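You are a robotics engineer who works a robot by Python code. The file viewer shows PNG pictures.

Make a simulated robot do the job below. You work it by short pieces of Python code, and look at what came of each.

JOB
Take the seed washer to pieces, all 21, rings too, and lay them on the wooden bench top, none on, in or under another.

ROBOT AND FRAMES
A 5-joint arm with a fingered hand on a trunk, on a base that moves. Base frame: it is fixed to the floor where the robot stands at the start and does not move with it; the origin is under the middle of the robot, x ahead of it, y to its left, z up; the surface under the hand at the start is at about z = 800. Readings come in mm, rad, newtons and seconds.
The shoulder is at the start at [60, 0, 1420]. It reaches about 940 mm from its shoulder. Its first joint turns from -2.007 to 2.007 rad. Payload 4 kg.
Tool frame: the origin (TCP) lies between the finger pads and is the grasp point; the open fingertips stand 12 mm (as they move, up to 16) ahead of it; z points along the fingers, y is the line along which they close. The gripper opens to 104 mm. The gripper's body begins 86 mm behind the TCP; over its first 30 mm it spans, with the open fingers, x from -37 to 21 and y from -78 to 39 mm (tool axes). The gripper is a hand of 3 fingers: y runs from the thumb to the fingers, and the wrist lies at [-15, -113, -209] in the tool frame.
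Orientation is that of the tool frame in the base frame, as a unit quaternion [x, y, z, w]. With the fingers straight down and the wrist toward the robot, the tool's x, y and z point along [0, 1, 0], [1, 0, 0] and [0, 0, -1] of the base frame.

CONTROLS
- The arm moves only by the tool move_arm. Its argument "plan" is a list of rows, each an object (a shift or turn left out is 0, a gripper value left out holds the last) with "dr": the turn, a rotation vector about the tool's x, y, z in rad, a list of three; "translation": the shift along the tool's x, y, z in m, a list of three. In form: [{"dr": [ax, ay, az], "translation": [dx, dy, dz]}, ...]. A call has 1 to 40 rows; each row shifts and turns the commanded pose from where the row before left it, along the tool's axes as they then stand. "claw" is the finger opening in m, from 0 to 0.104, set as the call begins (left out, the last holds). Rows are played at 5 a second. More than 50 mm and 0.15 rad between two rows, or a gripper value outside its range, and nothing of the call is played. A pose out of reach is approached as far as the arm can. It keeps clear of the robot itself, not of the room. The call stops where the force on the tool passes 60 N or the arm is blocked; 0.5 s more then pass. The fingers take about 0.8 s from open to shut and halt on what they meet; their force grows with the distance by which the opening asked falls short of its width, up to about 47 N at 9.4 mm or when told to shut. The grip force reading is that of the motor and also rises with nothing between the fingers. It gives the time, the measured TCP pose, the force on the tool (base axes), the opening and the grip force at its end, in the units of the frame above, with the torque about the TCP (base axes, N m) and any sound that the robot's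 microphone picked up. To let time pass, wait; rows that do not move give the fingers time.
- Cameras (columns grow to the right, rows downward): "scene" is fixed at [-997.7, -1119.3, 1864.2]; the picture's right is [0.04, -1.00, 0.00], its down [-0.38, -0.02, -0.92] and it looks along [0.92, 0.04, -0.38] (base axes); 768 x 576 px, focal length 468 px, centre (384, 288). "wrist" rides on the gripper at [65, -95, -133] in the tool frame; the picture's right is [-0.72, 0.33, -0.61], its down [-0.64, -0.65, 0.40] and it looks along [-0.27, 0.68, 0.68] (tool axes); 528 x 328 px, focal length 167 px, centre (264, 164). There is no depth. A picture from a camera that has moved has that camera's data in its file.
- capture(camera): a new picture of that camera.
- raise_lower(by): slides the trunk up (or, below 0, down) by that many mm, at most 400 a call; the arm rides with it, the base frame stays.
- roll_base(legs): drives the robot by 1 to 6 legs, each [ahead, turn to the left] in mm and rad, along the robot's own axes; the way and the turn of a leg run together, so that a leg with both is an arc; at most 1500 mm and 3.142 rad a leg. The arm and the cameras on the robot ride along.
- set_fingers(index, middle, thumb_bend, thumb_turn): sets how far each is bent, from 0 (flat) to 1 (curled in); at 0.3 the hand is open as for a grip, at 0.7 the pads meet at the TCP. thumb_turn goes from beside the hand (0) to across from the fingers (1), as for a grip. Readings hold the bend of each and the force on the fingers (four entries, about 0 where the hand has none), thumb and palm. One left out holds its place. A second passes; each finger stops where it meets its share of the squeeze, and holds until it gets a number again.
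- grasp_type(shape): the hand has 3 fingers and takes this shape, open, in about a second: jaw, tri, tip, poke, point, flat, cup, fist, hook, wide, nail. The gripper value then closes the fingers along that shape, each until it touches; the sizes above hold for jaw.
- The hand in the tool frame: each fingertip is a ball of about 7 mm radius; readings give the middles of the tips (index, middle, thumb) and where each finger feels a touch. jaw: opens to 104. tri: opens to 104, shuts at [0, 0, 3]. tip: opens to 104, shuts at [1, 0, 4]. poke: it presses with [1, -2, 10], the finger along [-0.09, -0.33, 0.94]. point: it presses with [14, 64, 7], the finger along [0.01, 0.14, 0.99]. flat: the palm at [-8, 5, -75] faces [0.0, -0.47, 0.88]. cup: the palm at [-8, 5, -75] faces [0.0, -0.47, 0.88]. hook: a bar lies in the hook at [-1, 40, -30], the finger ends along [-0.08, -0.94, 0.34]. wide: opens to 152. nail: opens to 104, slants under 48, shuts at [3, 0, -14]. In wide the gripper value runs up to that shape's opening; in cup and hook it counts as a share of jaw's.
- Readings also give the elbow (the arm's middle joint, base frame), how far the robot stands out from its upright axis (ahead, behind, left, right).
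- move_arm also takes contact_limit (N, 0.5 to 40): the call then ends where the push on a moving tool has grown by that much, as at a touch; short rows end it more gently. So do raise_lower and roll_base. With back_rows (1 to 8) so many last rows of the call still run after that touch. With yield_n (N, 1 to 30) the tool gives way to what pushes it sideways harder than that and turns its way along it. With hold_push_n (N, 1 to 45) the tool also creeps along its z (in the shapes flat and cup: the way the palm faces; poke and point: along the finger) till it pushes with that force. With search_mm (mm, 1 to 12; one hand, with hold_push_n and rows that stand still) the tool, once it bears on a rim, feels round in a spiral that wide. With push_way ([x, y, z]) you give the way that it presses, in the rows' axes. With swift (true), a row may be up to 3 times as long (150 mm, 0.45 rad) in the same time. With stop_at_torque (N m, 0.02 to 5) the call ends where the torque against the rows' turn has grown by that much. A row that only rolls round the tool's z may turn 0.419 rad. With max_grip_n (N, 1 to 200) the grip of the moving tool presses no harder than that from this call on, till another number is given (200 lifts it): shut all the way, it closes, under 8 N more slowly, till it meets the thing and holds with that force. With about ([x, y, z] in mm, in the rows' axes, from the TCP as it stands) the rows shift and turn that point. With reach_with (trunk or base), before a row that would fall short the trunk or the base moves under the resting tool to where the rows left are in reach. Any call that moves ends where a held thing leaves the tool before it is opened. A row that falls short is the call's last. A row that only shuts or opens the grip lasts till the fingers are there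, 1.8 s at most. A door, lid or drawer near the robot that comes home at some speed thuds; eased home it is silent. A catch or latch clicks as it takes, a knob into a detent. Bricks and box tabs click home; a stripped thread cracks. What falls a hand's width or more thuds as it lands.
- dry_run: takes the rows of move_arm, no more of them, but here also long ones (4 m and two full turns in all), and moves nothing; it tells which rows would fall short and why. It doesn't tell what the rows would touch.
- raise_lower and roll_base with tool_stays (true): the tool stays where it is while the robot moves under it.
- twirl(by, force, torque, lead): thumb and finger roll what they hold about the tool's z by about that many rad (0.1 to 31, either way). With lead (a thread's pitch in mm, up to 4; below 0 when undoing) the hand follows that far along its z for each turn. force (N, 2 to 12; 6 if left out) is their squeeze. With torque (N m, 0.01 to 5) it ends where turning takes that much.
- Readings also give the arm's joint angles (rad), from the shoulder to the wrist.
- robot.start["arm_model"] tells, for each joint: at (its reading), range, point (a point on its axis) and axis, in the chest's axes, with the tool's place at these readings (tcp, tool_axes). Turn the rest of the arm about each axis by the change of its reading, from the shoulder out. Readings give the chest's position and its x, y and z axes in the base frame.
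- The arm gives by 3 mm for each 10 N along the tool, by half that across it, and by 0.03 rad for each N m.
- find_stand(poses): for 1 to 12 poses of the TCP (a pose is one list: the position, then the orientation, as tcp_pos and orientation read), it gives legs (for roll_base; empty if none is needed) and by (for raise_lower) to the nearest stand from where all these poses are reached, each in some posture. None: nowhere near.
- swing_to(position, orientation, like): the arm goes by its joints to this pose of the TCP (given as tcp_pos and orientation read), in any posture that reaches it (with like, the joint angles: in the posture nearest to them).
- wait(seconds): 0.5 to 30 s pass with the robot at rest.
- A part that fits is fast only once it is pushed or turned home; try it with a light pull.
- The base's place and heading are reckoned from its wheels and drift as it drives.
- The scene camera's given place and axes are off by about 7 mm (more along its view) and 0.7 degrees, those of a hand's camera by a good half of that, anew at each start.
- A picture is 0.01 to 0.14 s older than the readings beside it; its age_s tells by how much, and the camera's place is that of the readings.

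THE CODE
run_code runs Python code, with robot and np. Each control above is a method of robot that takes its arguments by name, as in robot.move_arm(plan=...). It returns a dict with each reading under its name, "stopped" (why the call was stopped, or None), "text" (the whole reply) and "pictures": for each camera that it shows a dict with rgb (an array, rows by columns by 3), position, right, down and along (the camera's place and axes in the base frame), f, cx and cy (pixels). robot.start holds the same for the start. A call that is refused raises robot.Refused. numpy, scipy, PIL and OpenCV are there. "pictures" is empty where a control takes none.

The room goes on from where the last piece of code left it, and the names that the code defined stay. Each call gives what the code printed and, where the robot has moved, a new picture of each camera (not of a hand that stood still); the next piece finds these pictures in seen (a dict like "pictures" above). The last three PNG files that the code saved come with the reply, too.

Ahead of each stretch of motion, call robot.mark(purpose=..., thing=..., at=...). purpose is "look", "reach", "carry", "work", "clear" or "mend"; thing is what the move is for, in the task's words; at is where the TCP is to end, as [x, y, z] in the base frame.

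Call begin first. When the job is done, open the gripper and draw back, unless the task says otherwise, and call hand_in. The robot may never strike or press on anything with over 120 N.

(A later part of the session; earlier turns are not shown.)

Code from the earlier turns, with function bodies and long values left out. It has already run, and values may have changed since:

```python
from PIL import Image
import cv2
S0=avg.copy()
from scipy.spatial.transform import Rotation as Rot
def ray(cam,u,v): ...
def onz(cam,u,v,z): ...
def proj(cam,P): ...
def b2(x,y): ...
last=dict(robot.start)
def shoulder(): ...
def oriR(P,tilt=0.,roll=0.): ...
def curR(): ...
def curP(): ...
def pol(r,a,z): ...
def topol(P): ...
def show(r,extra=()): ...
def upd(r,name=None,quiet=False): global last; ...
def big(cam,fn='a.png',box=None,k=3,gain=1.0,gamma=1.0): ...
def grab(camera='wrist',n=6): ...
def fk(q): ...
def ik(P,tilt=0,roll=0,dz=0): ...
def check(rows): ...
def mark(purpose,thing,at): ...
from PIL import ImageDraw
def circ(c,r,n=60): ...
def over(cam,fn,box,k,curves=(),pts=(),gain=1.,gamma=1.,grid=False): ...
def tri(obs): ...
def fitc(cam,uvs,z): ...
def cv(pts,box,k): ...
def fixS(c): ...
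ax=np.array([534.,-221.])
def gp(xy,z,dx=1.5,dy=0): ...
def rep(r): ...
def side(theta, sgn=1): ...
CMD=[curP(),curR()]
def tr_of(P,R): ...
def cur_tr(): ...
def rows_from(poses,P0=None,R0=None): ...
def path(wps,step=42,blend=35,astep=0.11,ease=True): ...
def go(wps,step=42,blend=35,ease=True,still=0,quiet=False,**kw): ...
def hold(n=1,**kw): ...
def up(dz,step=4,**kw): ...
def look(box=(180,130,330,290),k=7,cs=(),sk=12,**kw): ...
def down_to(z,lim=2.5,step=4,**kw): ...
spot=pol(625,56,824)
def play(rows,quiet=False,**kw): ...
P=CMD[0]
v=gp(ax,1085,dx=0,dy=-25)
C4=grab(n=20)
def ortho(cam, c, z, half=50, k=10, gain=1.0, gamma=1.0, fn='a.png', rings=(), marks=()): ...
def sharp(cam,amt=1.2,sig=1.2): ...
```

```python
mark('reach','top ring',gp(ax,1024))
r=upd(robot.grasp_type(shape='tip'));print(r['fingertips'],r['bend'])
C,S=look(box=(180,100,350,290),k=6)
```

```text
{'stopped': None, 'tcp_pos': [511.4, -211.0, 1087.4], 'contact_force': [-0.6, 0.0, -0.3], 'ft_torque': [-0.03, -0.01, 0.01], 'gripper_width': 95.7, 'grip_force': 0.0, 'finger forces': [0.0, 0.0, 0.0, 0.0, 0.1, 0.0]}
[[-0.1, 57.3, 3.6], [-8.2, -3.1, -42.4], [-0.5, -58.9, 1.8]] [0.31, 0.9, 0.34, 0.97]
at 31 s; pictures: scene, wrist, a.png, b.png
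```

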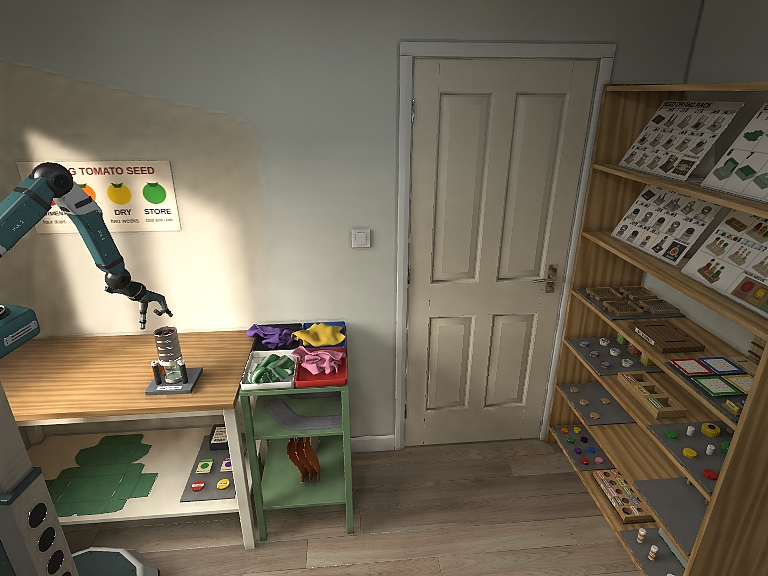

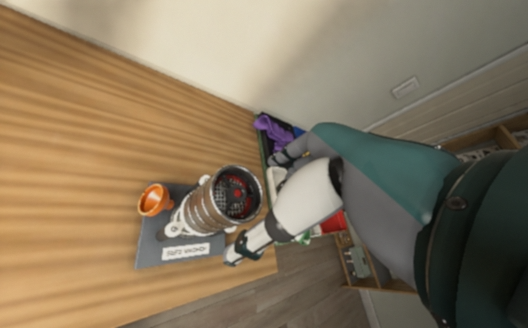

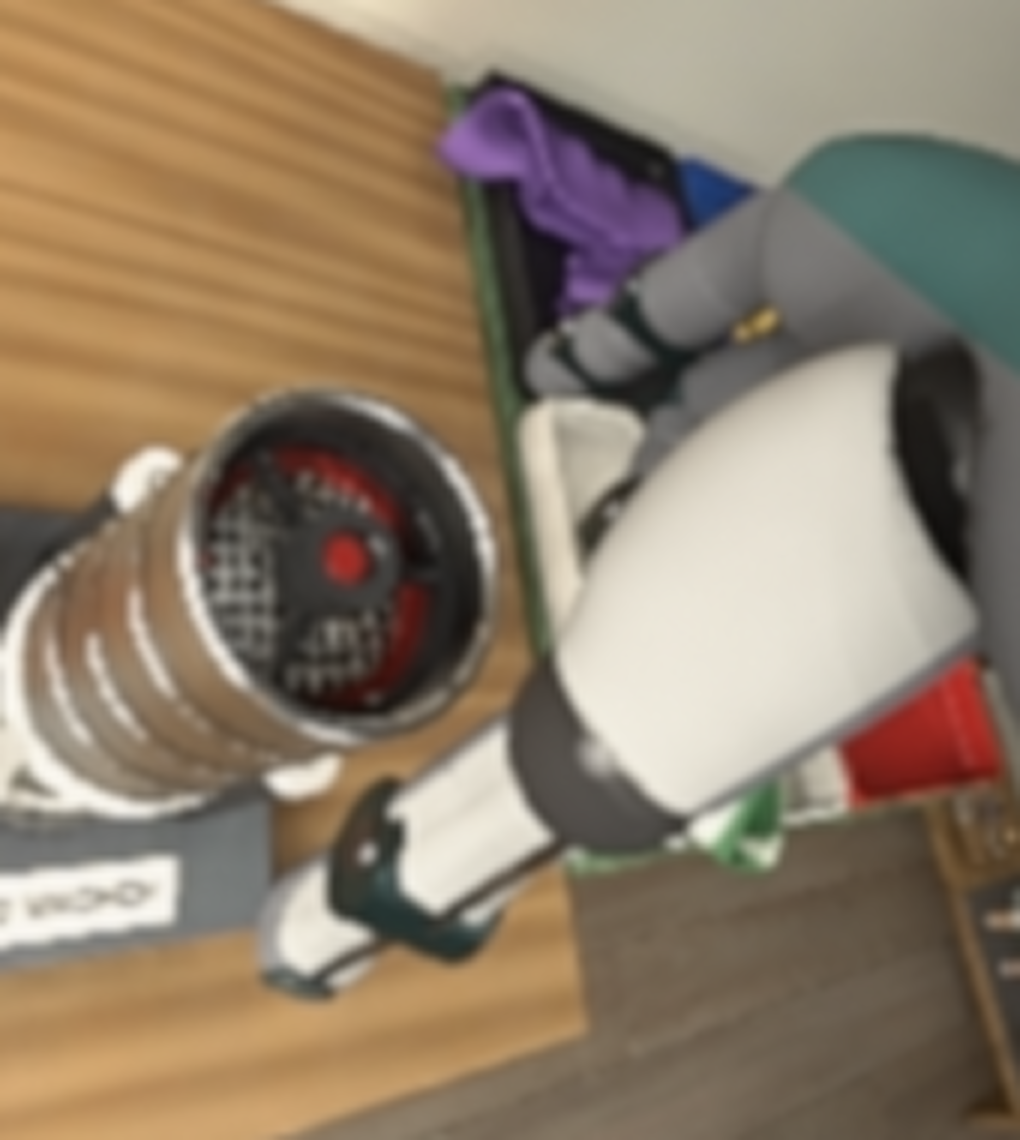

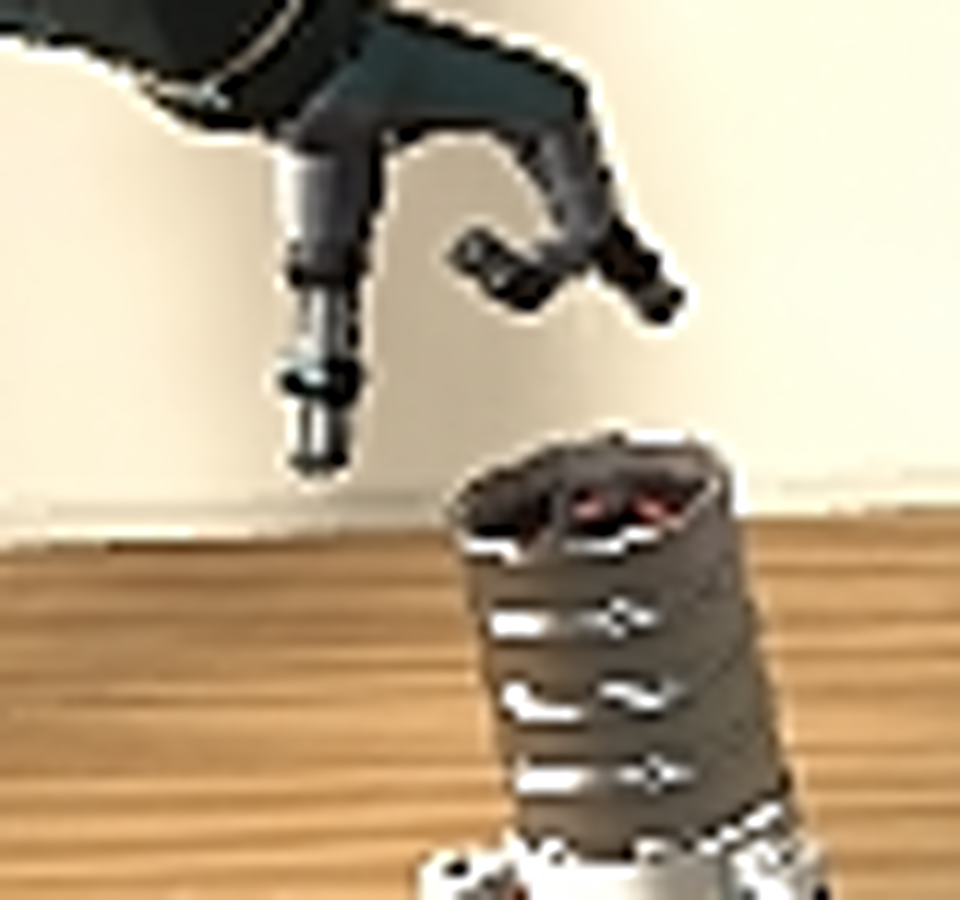

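```python
ax=np.array([533.1,-220.2])
def pinch_pose(xy,z,lean=0.,off=(0.3,-0.3,3)):
    t=side(np.radians(abs(lean)),1 if lean>=0 else -1) if lean else np.zeros(2)
    c=np.array([xy[0],xy[1],z],float);P=c.copy()
    for i in range(3): P=c-oriR(P,*t)@np.array(off)
    return np.r_[P,t]
def yaz(w):
    R=oriR(w[:3],*w[3:]);return np.degrees(np.arctan2(R[1,1],R[0,1]))
for l in (0,10,15,18,20,-20,-28): w=pinch_pose(ax,1020,l);print(l,w,round(yaz(w),1))
w=pinch_pose(ax,1043,19)
go([w],claw=0.031,step=25,still=1)
print(last['fingertips'])
def tipsW(): return [curP()+curR()@np.array(t) for t in last['fingertips']]
print(tipsW())
C5=grab(n=12);over(sharp(C5),'a.png',(205,150,305,260),10,[circ([*ax,1031],39.5),circ([*ax,1026.5],12)],pts=tipsW(),gain=1.6,gamma=.8)
ortho(sharp(C5),ax,1015.5,gain=2,gamma=.8,fn='c.png',rings=(12,31),marks=[(*t[:2],7) for t in tipsW()[::2]])
S=fixS(grab('scene'));over(S,'b.png',(135,290,195,350),16,[circ([*ax,1031],39.5)],pts=tipsW())
```

```text
0 [ 533.23 -220.6  1023.      0.      0.  ] -26.6
10 [ 532.8  -221.01 1022.9     0.02    0.29] -40.7
15 [ 532.52 -221.15 1022.82    0.04    0.42] -47.1
18 [ 532.35 -221.2  1022.76    0.06    0.5 ] -50.7
20 [ 532.24 -221.23 1022.72    0.08    0.54] -52.9
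-20 [ 533.4  -219.46 1022.92    0.08   -0.54] 0.1
-28 [ 533.23 -219.02 1022.79    0.14   -0.72] 8.4
t 33.2 tcp [532.3, -221.7, 1044.7] err [ 0.  -0.5 -1. ] [ 2.  7. -1.] F [-0.8, -0.7, 0.9] T [0.02, 0.01, -0.02] w 30.0 ff [0.0, 0.0, 0.0, 0.0, 0.1, 0.0]
[[1.3, 22.3, 4.3], [-8.8, -3.7, -47.5], [-0.4, -23.8, 3.1]]
[array([ 548.11, -237.61, 1040.91]), array([ 511.61, -233.56, 1086.87]), array([ 518.08, -202.59, 1041.78])]
at 33 s; pictures: scene, wrist, a.png, c.png, b.png
```

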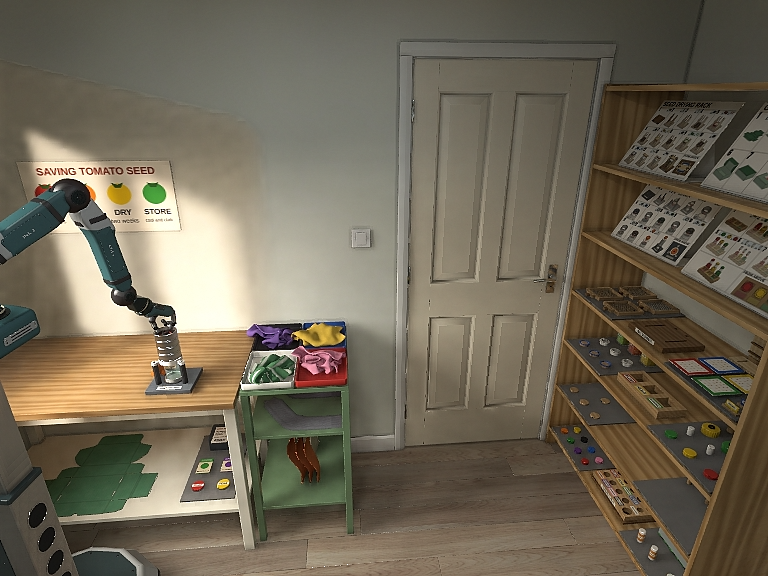

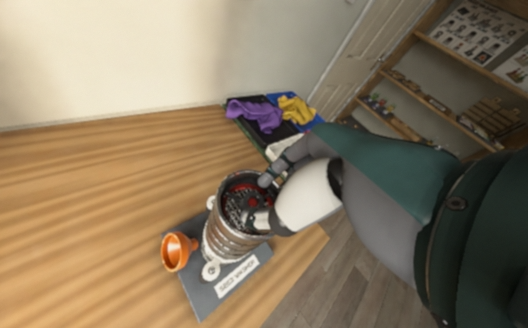

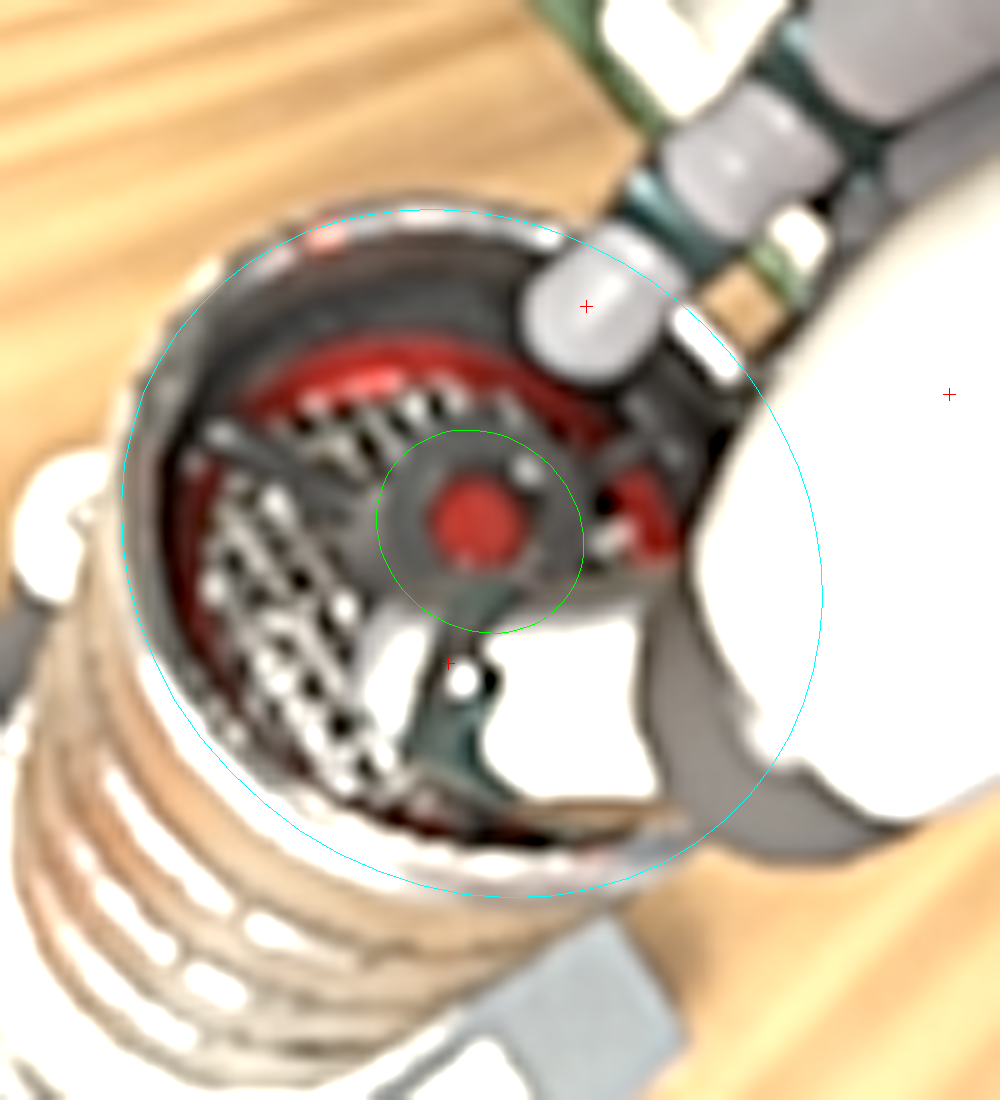

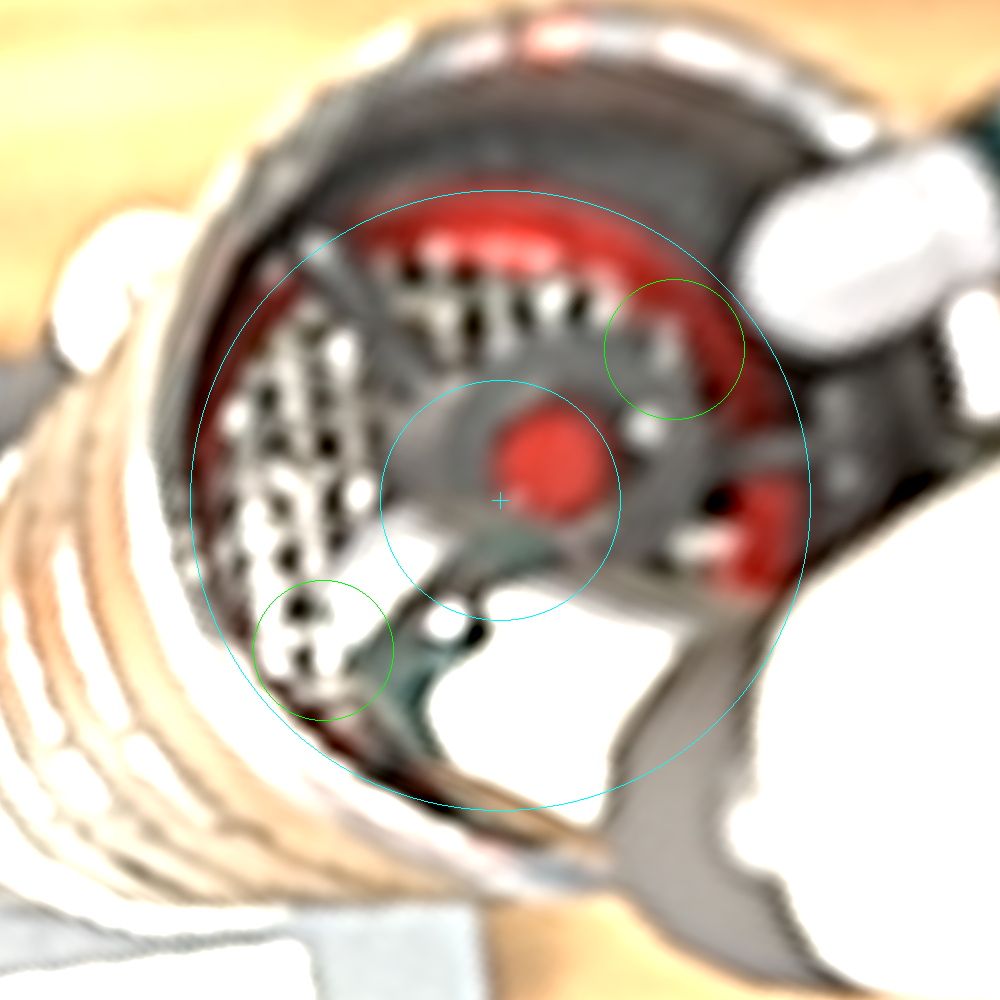

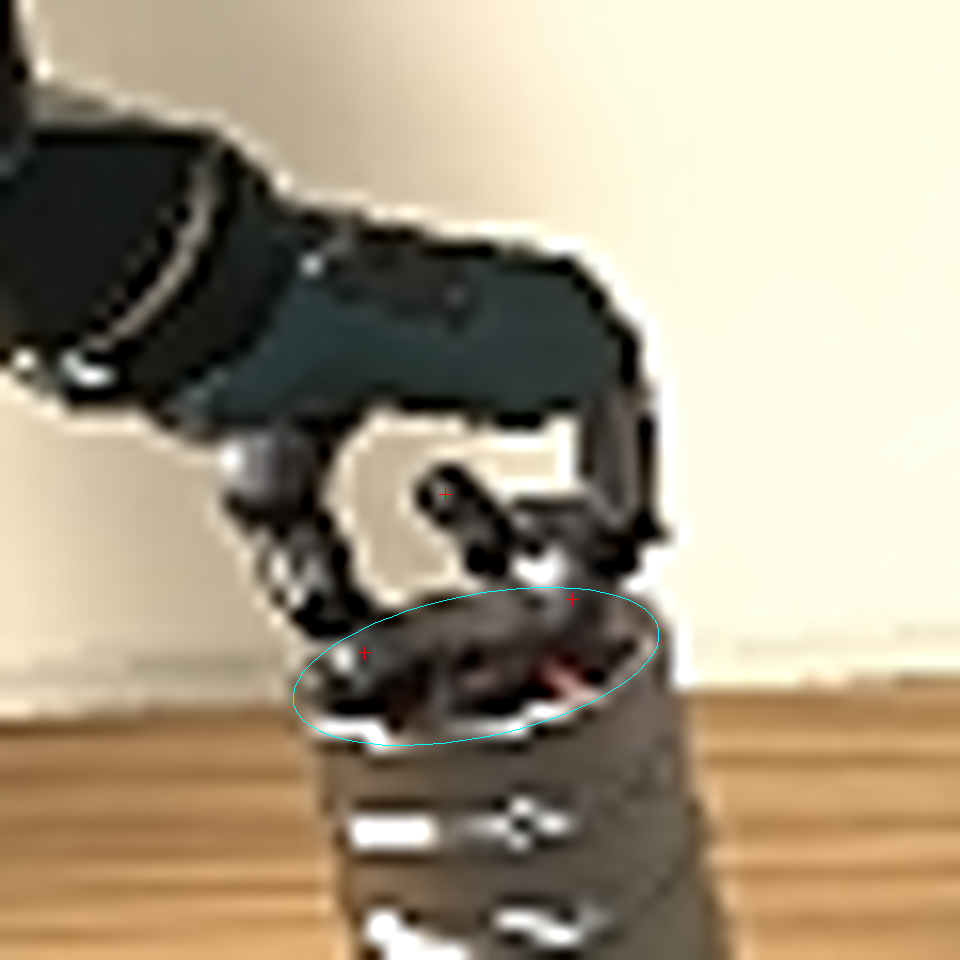

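```python
ax=np.array([533.5,-220.2])
w=pinch_pose(ax,1020.5,19)
go([w],step=4,ease=False,contact_limit=2)
print(tipsW())
def lookin(z,r=(39.5,),gain=1.6,box=(205,150,305,260)):
    C=grab(n=8);over(sharp(C),'a.png',box,9,[circ([*ax,z],x) for x in r],pts=tipsW()[::2],gain=gain,gamma=.8);return C
C=lookin(1031)
```

```text
t 35.1 tcp [532.0, -220.9, 1025.8] err [-0.6  0.3 -0. ] [ 2.  7. -1.] F [-0.1, 0.5, 0.6] T [-0.03, 0.0, 0.01] w 28.7 ff [1.1, 0.1, 0.1, 0.0, 0.8, 0.0]
  !! touch: [[-0.3, 37.2, -9.7], -, [-2.0, -32.9, -4.2]]
  !! stopped in row 6: the force on the tool changed by as much as was asked; the commanded pose now lies on the row's line, as far along as the tool got
[array([ 546.3 , -237.49, 1022.42]), array([ 511.31, -232.76, 1067.97]), array([ 517.78, -201.79, 1022.88])]
at 35 s; pictures: scene, wrist, a.png
```

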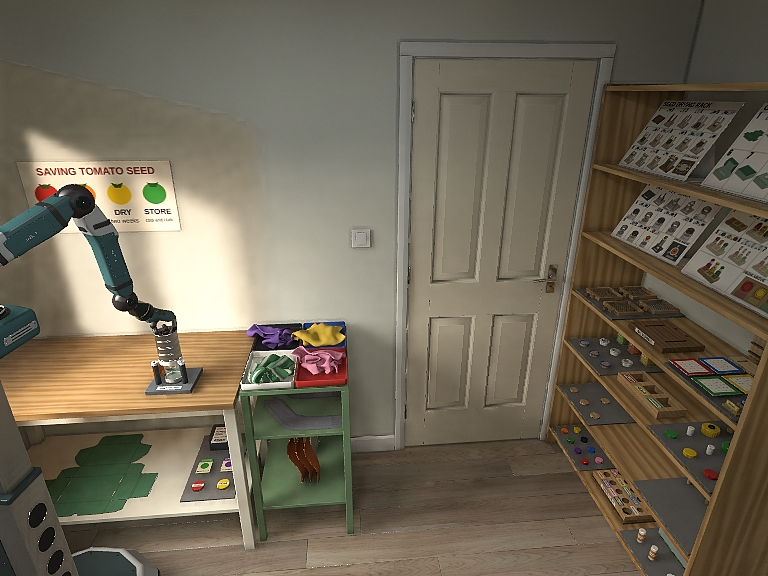

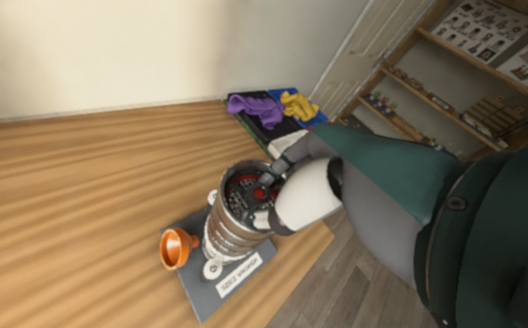

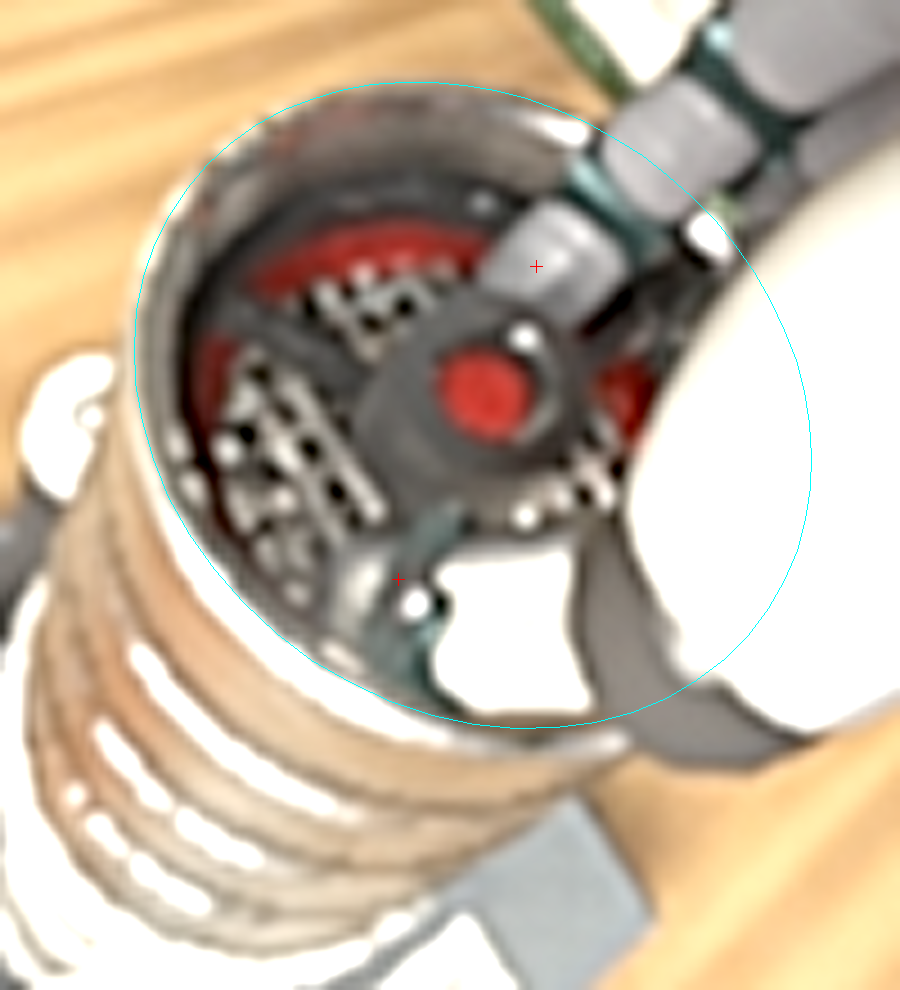

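```python
w=pinch_pose(ax,1020.3,19)
go([w],step=0.8,ease=False,claw=0.025,contact_limit=3)
hold(1,claw=0,max_grip_n=7)
print(tipsW(),last['fingertips'])
C=lookin(1031)
```

```text
t 36.7 tcp [531.9, -221.2, 1025.8] err [-0.7  0.  -0. ] [ 2.  7. -1.] F [0.3, -1.1, 1.7] T [0.02, 0.02, -0.03] w 24.8 ff [0.1, 0.0, 0.0, 0.0, 1.0, 0.0]
  !! touch: [-, -, [-6.2, -22.7, 12.1]]
  !! stopped in row 4: the force on the tool changed by as much as was asked; the commanded pose now lies on the row's line, as far along as the tool got
t 37.8 tcp [531.9, -221.4, 1025.6] err [-0.7 -0.2 -0.2] [ 2.  7. -1.] F [-0.3, 0.1, 0.7] T [-0.01, -0.02, 0.0] w 18.6 ff [4.3, 0.0, 0.0, 0.1, 5.7, 0.1]
  !! mean force: [0.11, 0.2, 1.02]
  !! touch: [[0.0, 11.1, 4.2], -, [-1.5, -13.9, 4.2]]
[array([ 542.8 , -233.15, 1021.31]), array([ 510.57, -234.68, 1071.53]), array([ 521.9 , -207.62, 1023.17])] [[-0.1, 16.0, 4.4], [-8.9, -3.0, -51.5], [-0.2, -17.0, 2.6]]
at 38 s; pictures: scene, wrist, a.png
```

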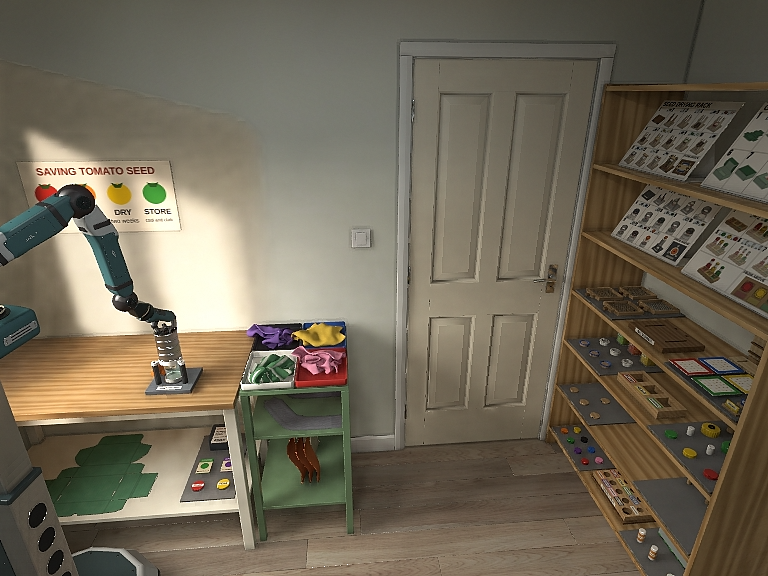

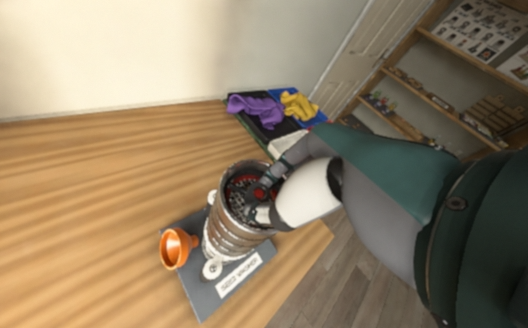

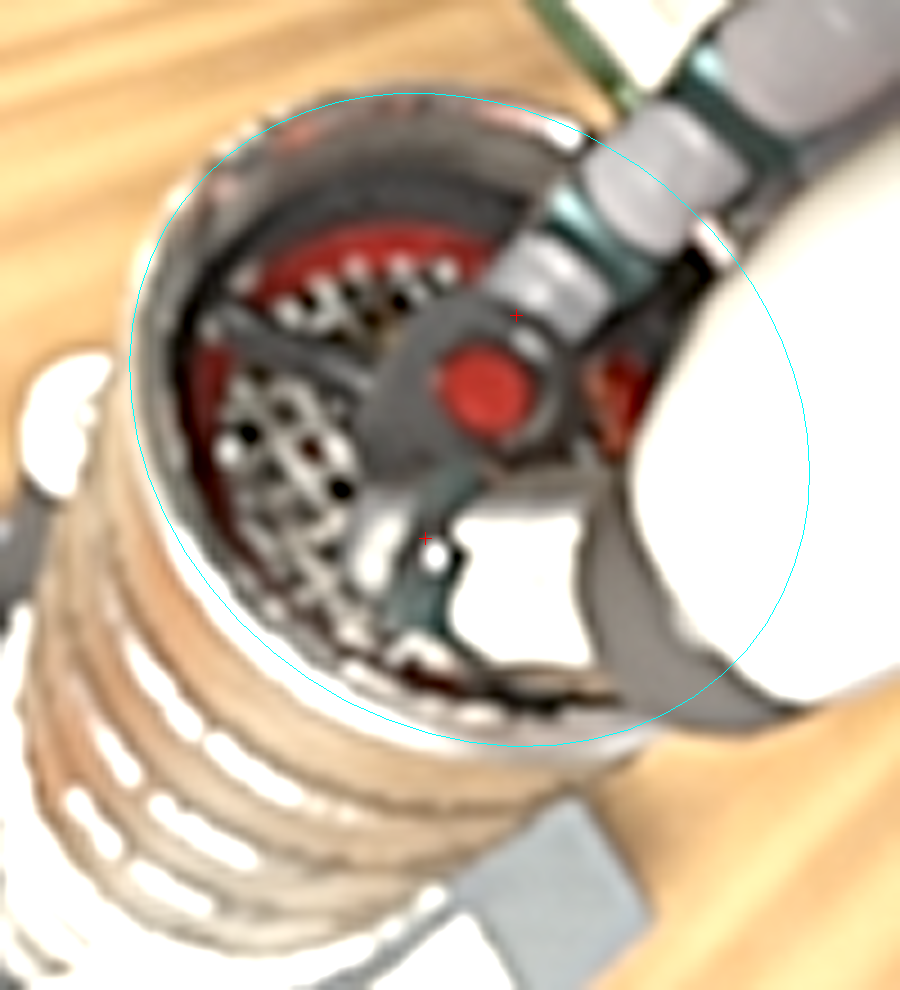

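```python
mark('work','top ring',CMD[0]+[0,0,14])
up(14,step=3,contact_limit=4)
C=lookin(1031)
```

```text
t 39.3 tcp [532.7, -221.2, 1038.3] err [ 0.1  0.  -1.5] [ 2.  7. -1.] F [-1.0, 0.3, -1.4] T [0.03, 0.01, -0.01] w 16.6 ff [6.2, 0.0, 0.0, 0.0, 6.3, 0.0]
  !! touch: [[0.3, 10.5, 4.1], -, [-1.2, -11.4, 2.9]]
at 40 s; pictures: scene, wrist, a.png
```

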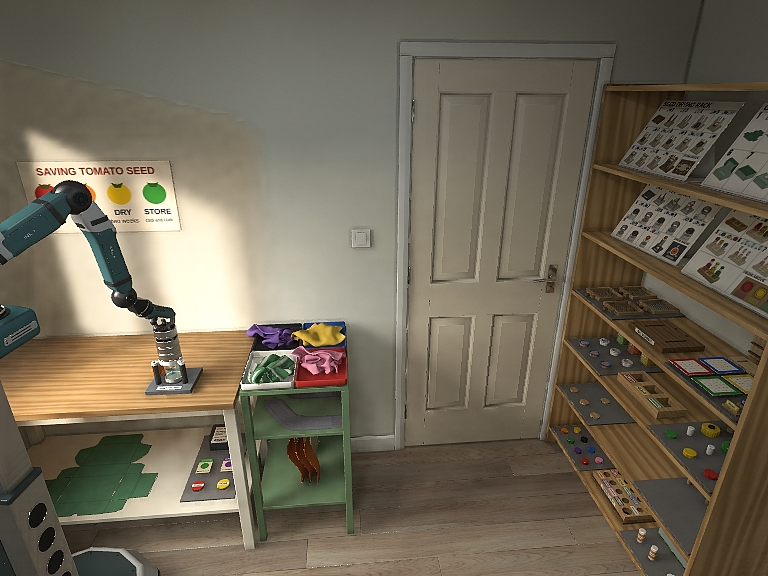

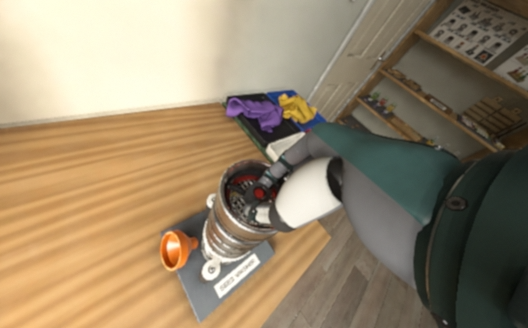

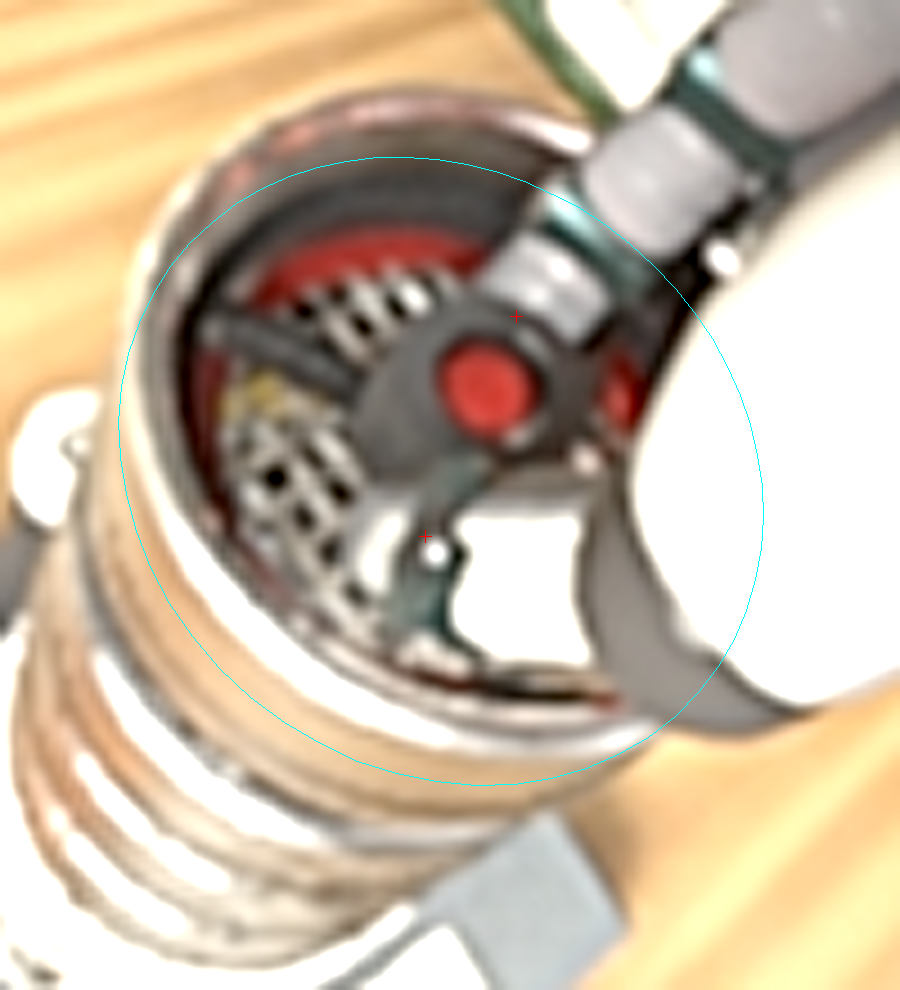

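```python
C6=grab(n=20);S6=fixS(grab('scene',n=12))
over(sharp(C6,1.0),'a.png',(195,150,295,270),10,gain=1.3,gamma=.7)
over(S6,'b.png',(135,290,205,375),13)
over(sharp(C6,1.0),'c.png',(400,0,528,110),9,gain=1.8,gamma=1)
```

```text
at 40 s; pictures: a.png, b.png, c.png
```

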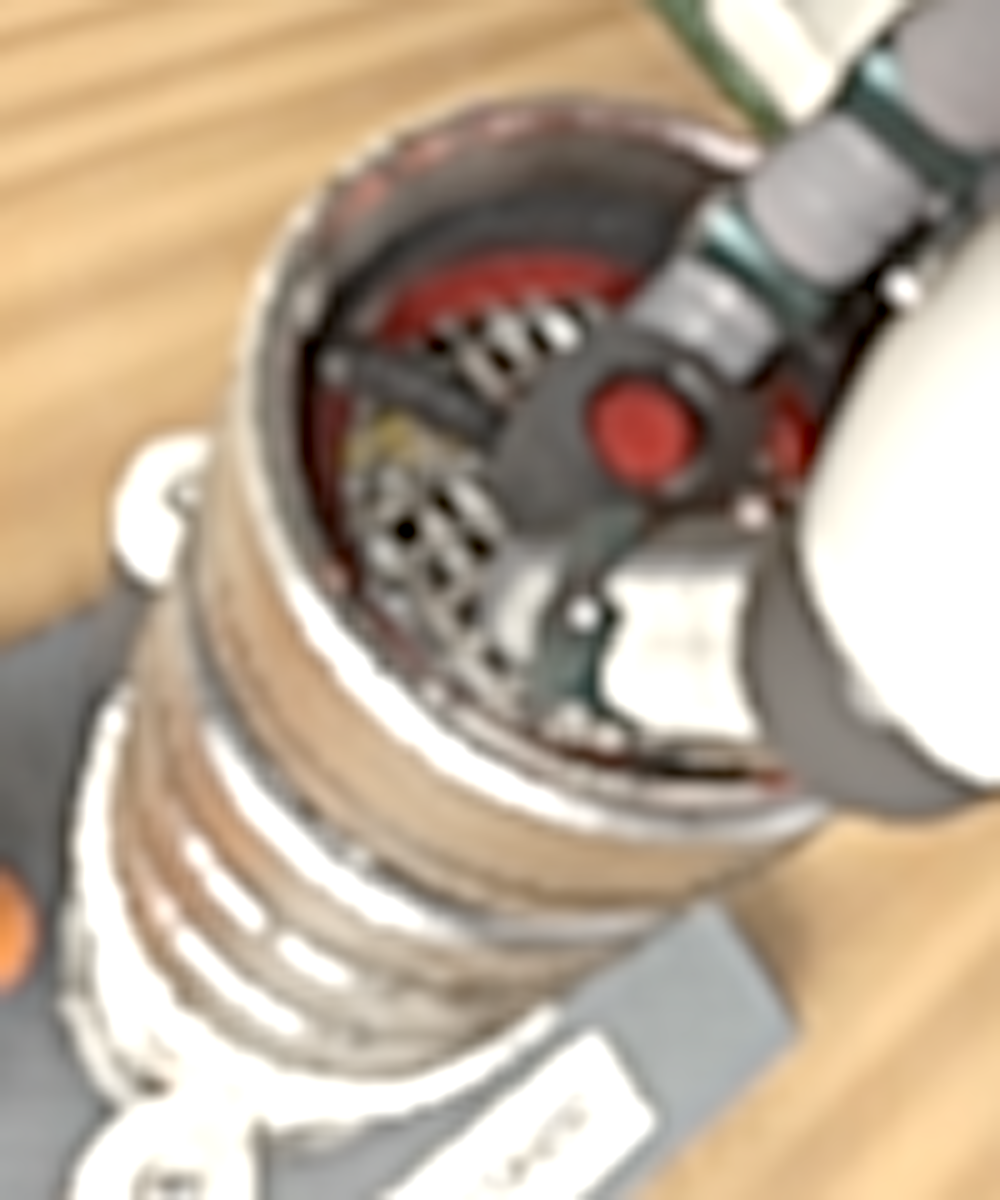

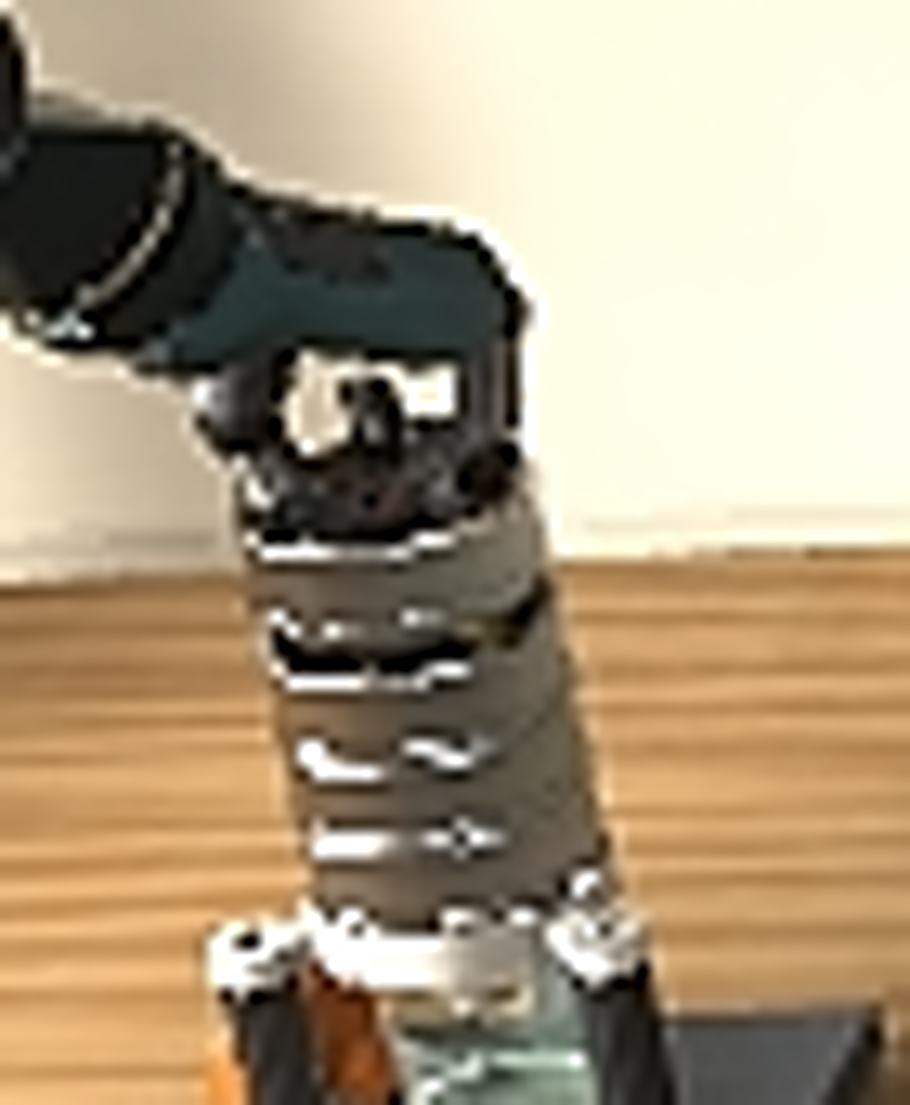

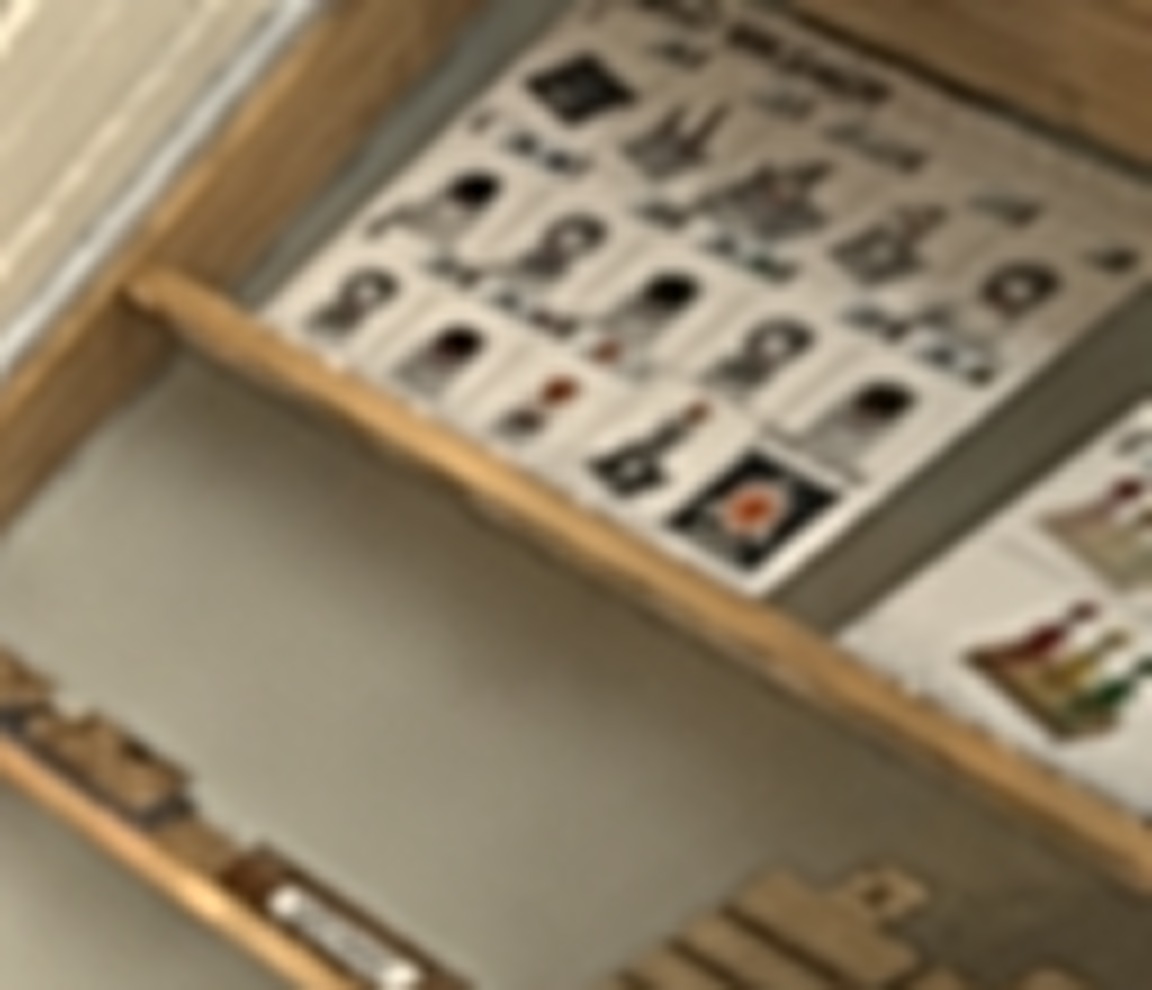

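```python
r=upd(robot.wait(seconds=2));rep(r)
C7=grab(n=20)
over(sharp(C7,1.0),'a.png',(195,150,295,270),10,gain=1.3,gamma=.7)
# sheet, best available view
A=S0.astype(np.float32)
src=np.float32([[653,178],[725,203],[677,266],[611,235]]);dst=np.float32([[0,0],[1400,0],[1400,1000],[0,1000]])
w_=cv2.warpPerspective(A,cv2.getPerspectiveTransform(src,dst),(1400,1000),flags=cv2.INTER_LINEAR)
w_=cv2.GaussianBlur(w_,(0,0),4);g_=w_.mean(2,keepdims=True);w_=g_+(w_-g_-(w_-g_).mean((0,1)))*3
Image.fromarray(np.clip(w_*1.7,0,255).astype(np.uint8)).save('b.png')
```

```text
{'stopped': None, 'tcp_pos': [532.9, -221.1, 1038.3], 'contact_force': [-0.2, 0.3, -0.8], 'ft_torque': [-0.01, 0.04, -0.02], 'gripper_width': 18.8, 'grip_force': 6.9, 'finger forces': [6.4, 0.0, 0.0, 0.1, 6.4, 0.0]}
  !! mean force: [0.11, -0.08, -1.14]
  !! touch: [[1.9, 11.8, 3.3], -, [0.4, -10.8, 2.8]]
at 42 s; pictures: scene, wrist, a.png, b.png
```

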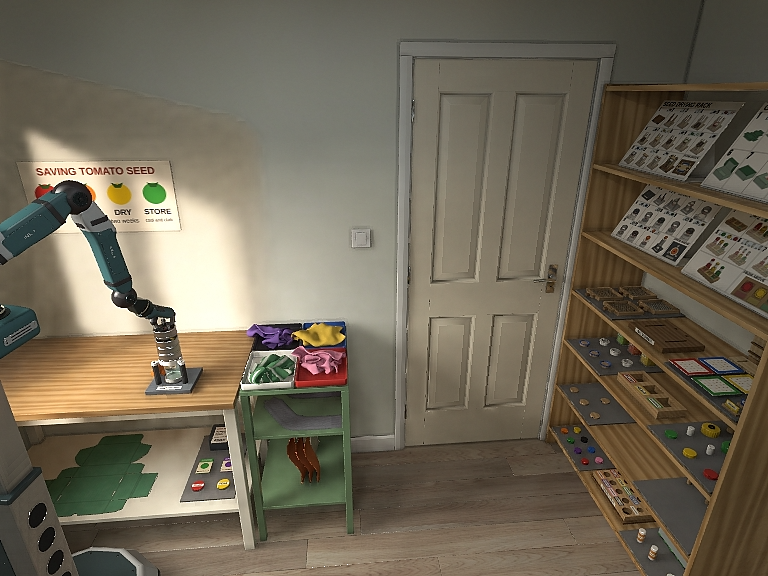

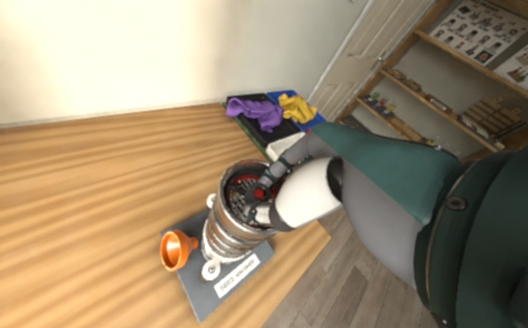

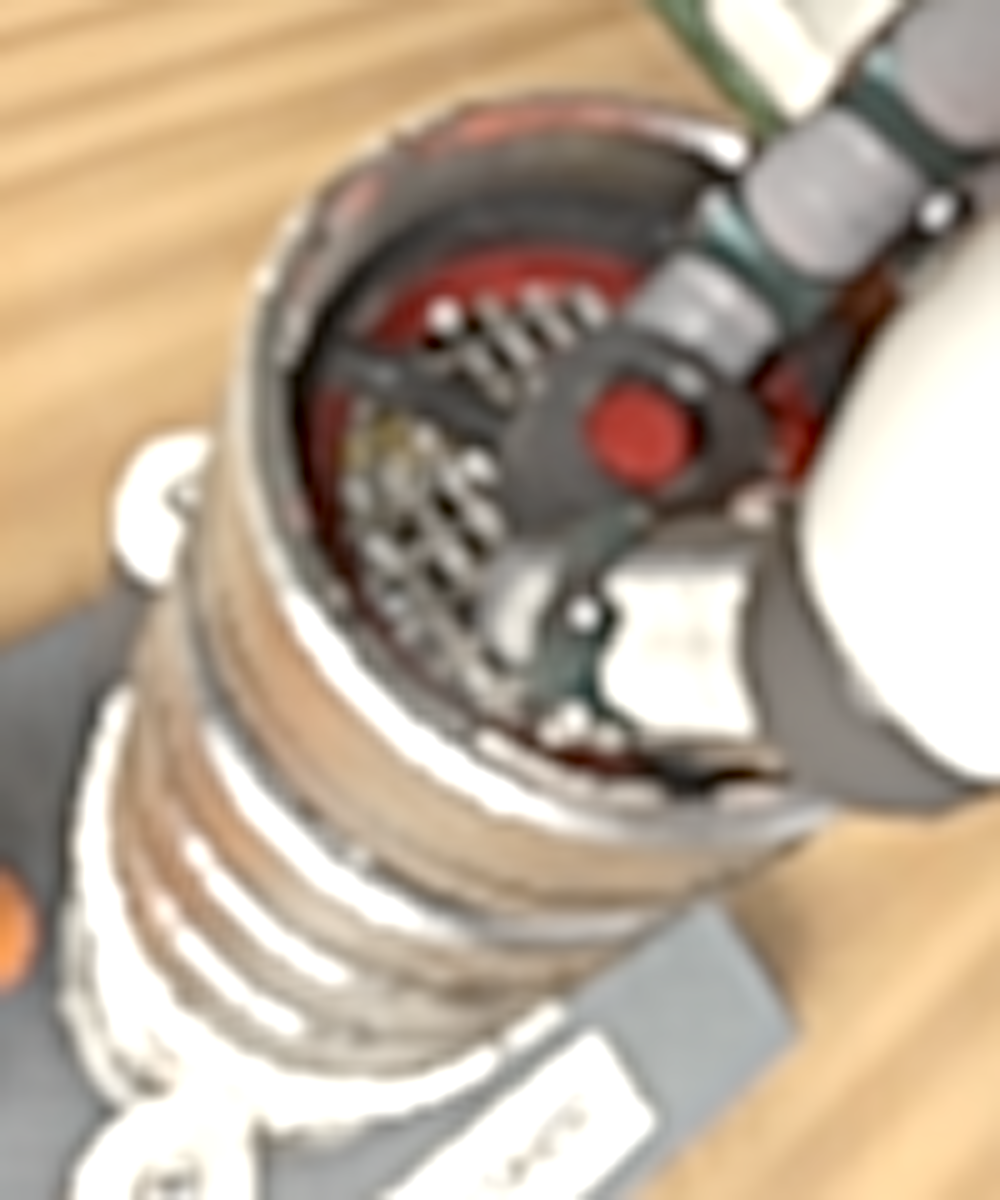

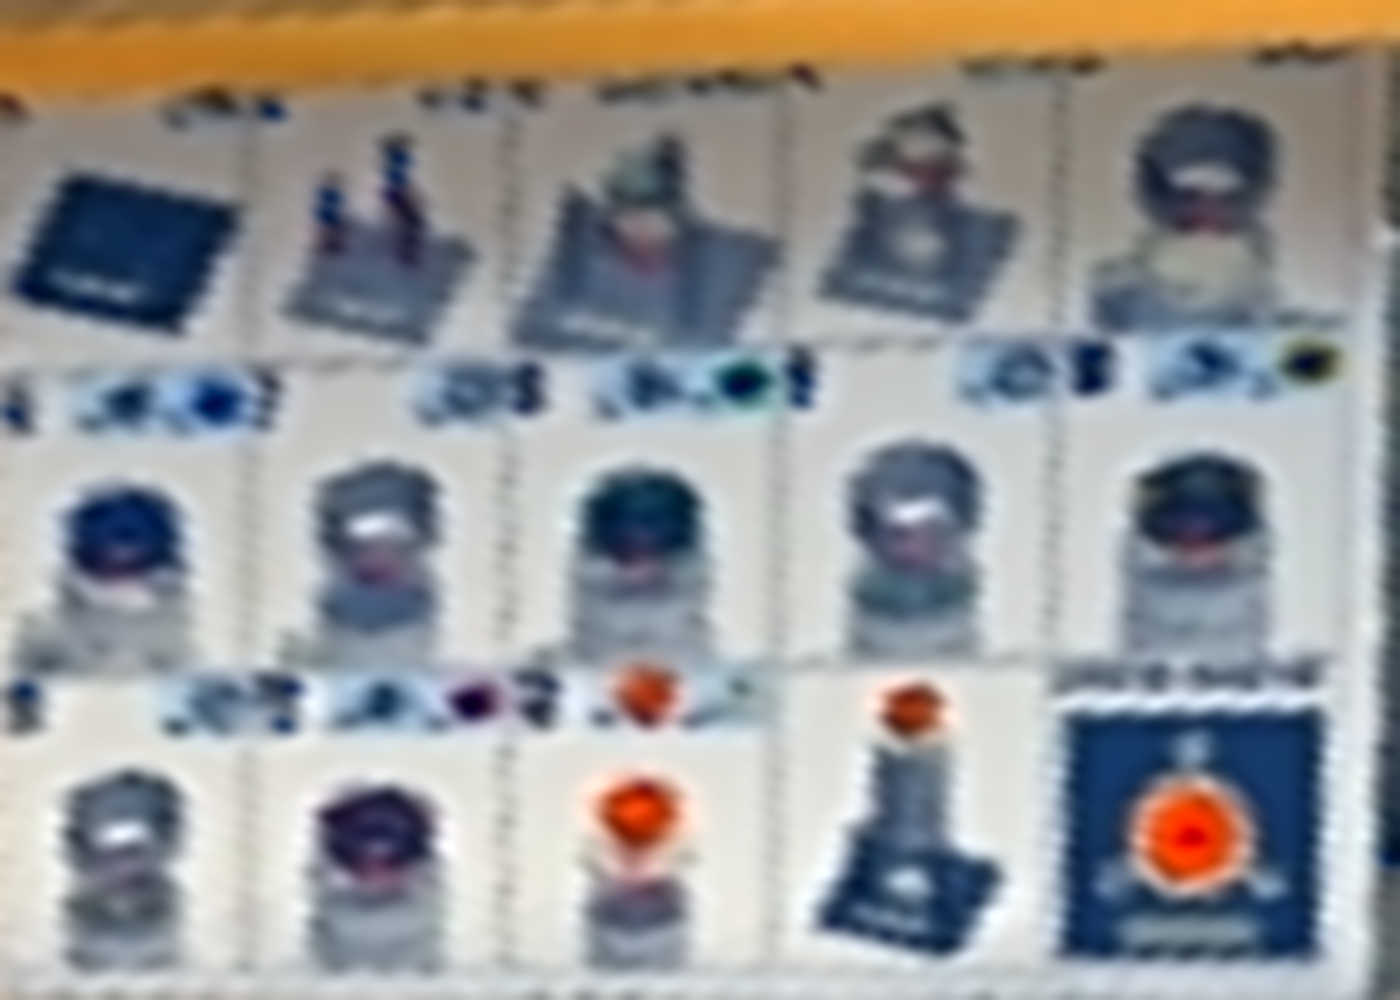

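```python
lidc=np.array([406.8,513.9])
OFF=(0.5,0.3,3)
t19=side(np.radians(19))
w=pinch_pose(lidc,862,19,OFF)
mark('carry','top sieve frame with mesh and ring',pinch_pose(lidc,837,19,OFF))
P=CMD[0]
go([[P[0],P[1],1066,*t19],[*pol(535,-8,1060),*t19],[*pol(590,30,950),*t19],[w[0],w[1],895,*t19],w],step=30,blend=50)
C=grab(n=8);over(sharp(C),'a.png',(180,140,320,290),7,[circ([*lidc,809.5],42),circ([*lidc,871],39.5)],gain=1.5,gamma=.8)
```

```text
t 48.2 tcp [407.2, 512.7, 861.9] err [-0.1  0.2 -2.8] [-0.  3. -1.] F [-0.4, 0.8, -1.0] T [-0.02, -0.02, 0.02] w 18.0 ff [6.4, 0.0, 0.0, 0.0, 6.3, 0.0]
  !! touch: [[0.5, 11.0, 4.5], -, [1.5, -11.1, 2.9]]
at 48 s; pictures: scene, wrist, a.png
```

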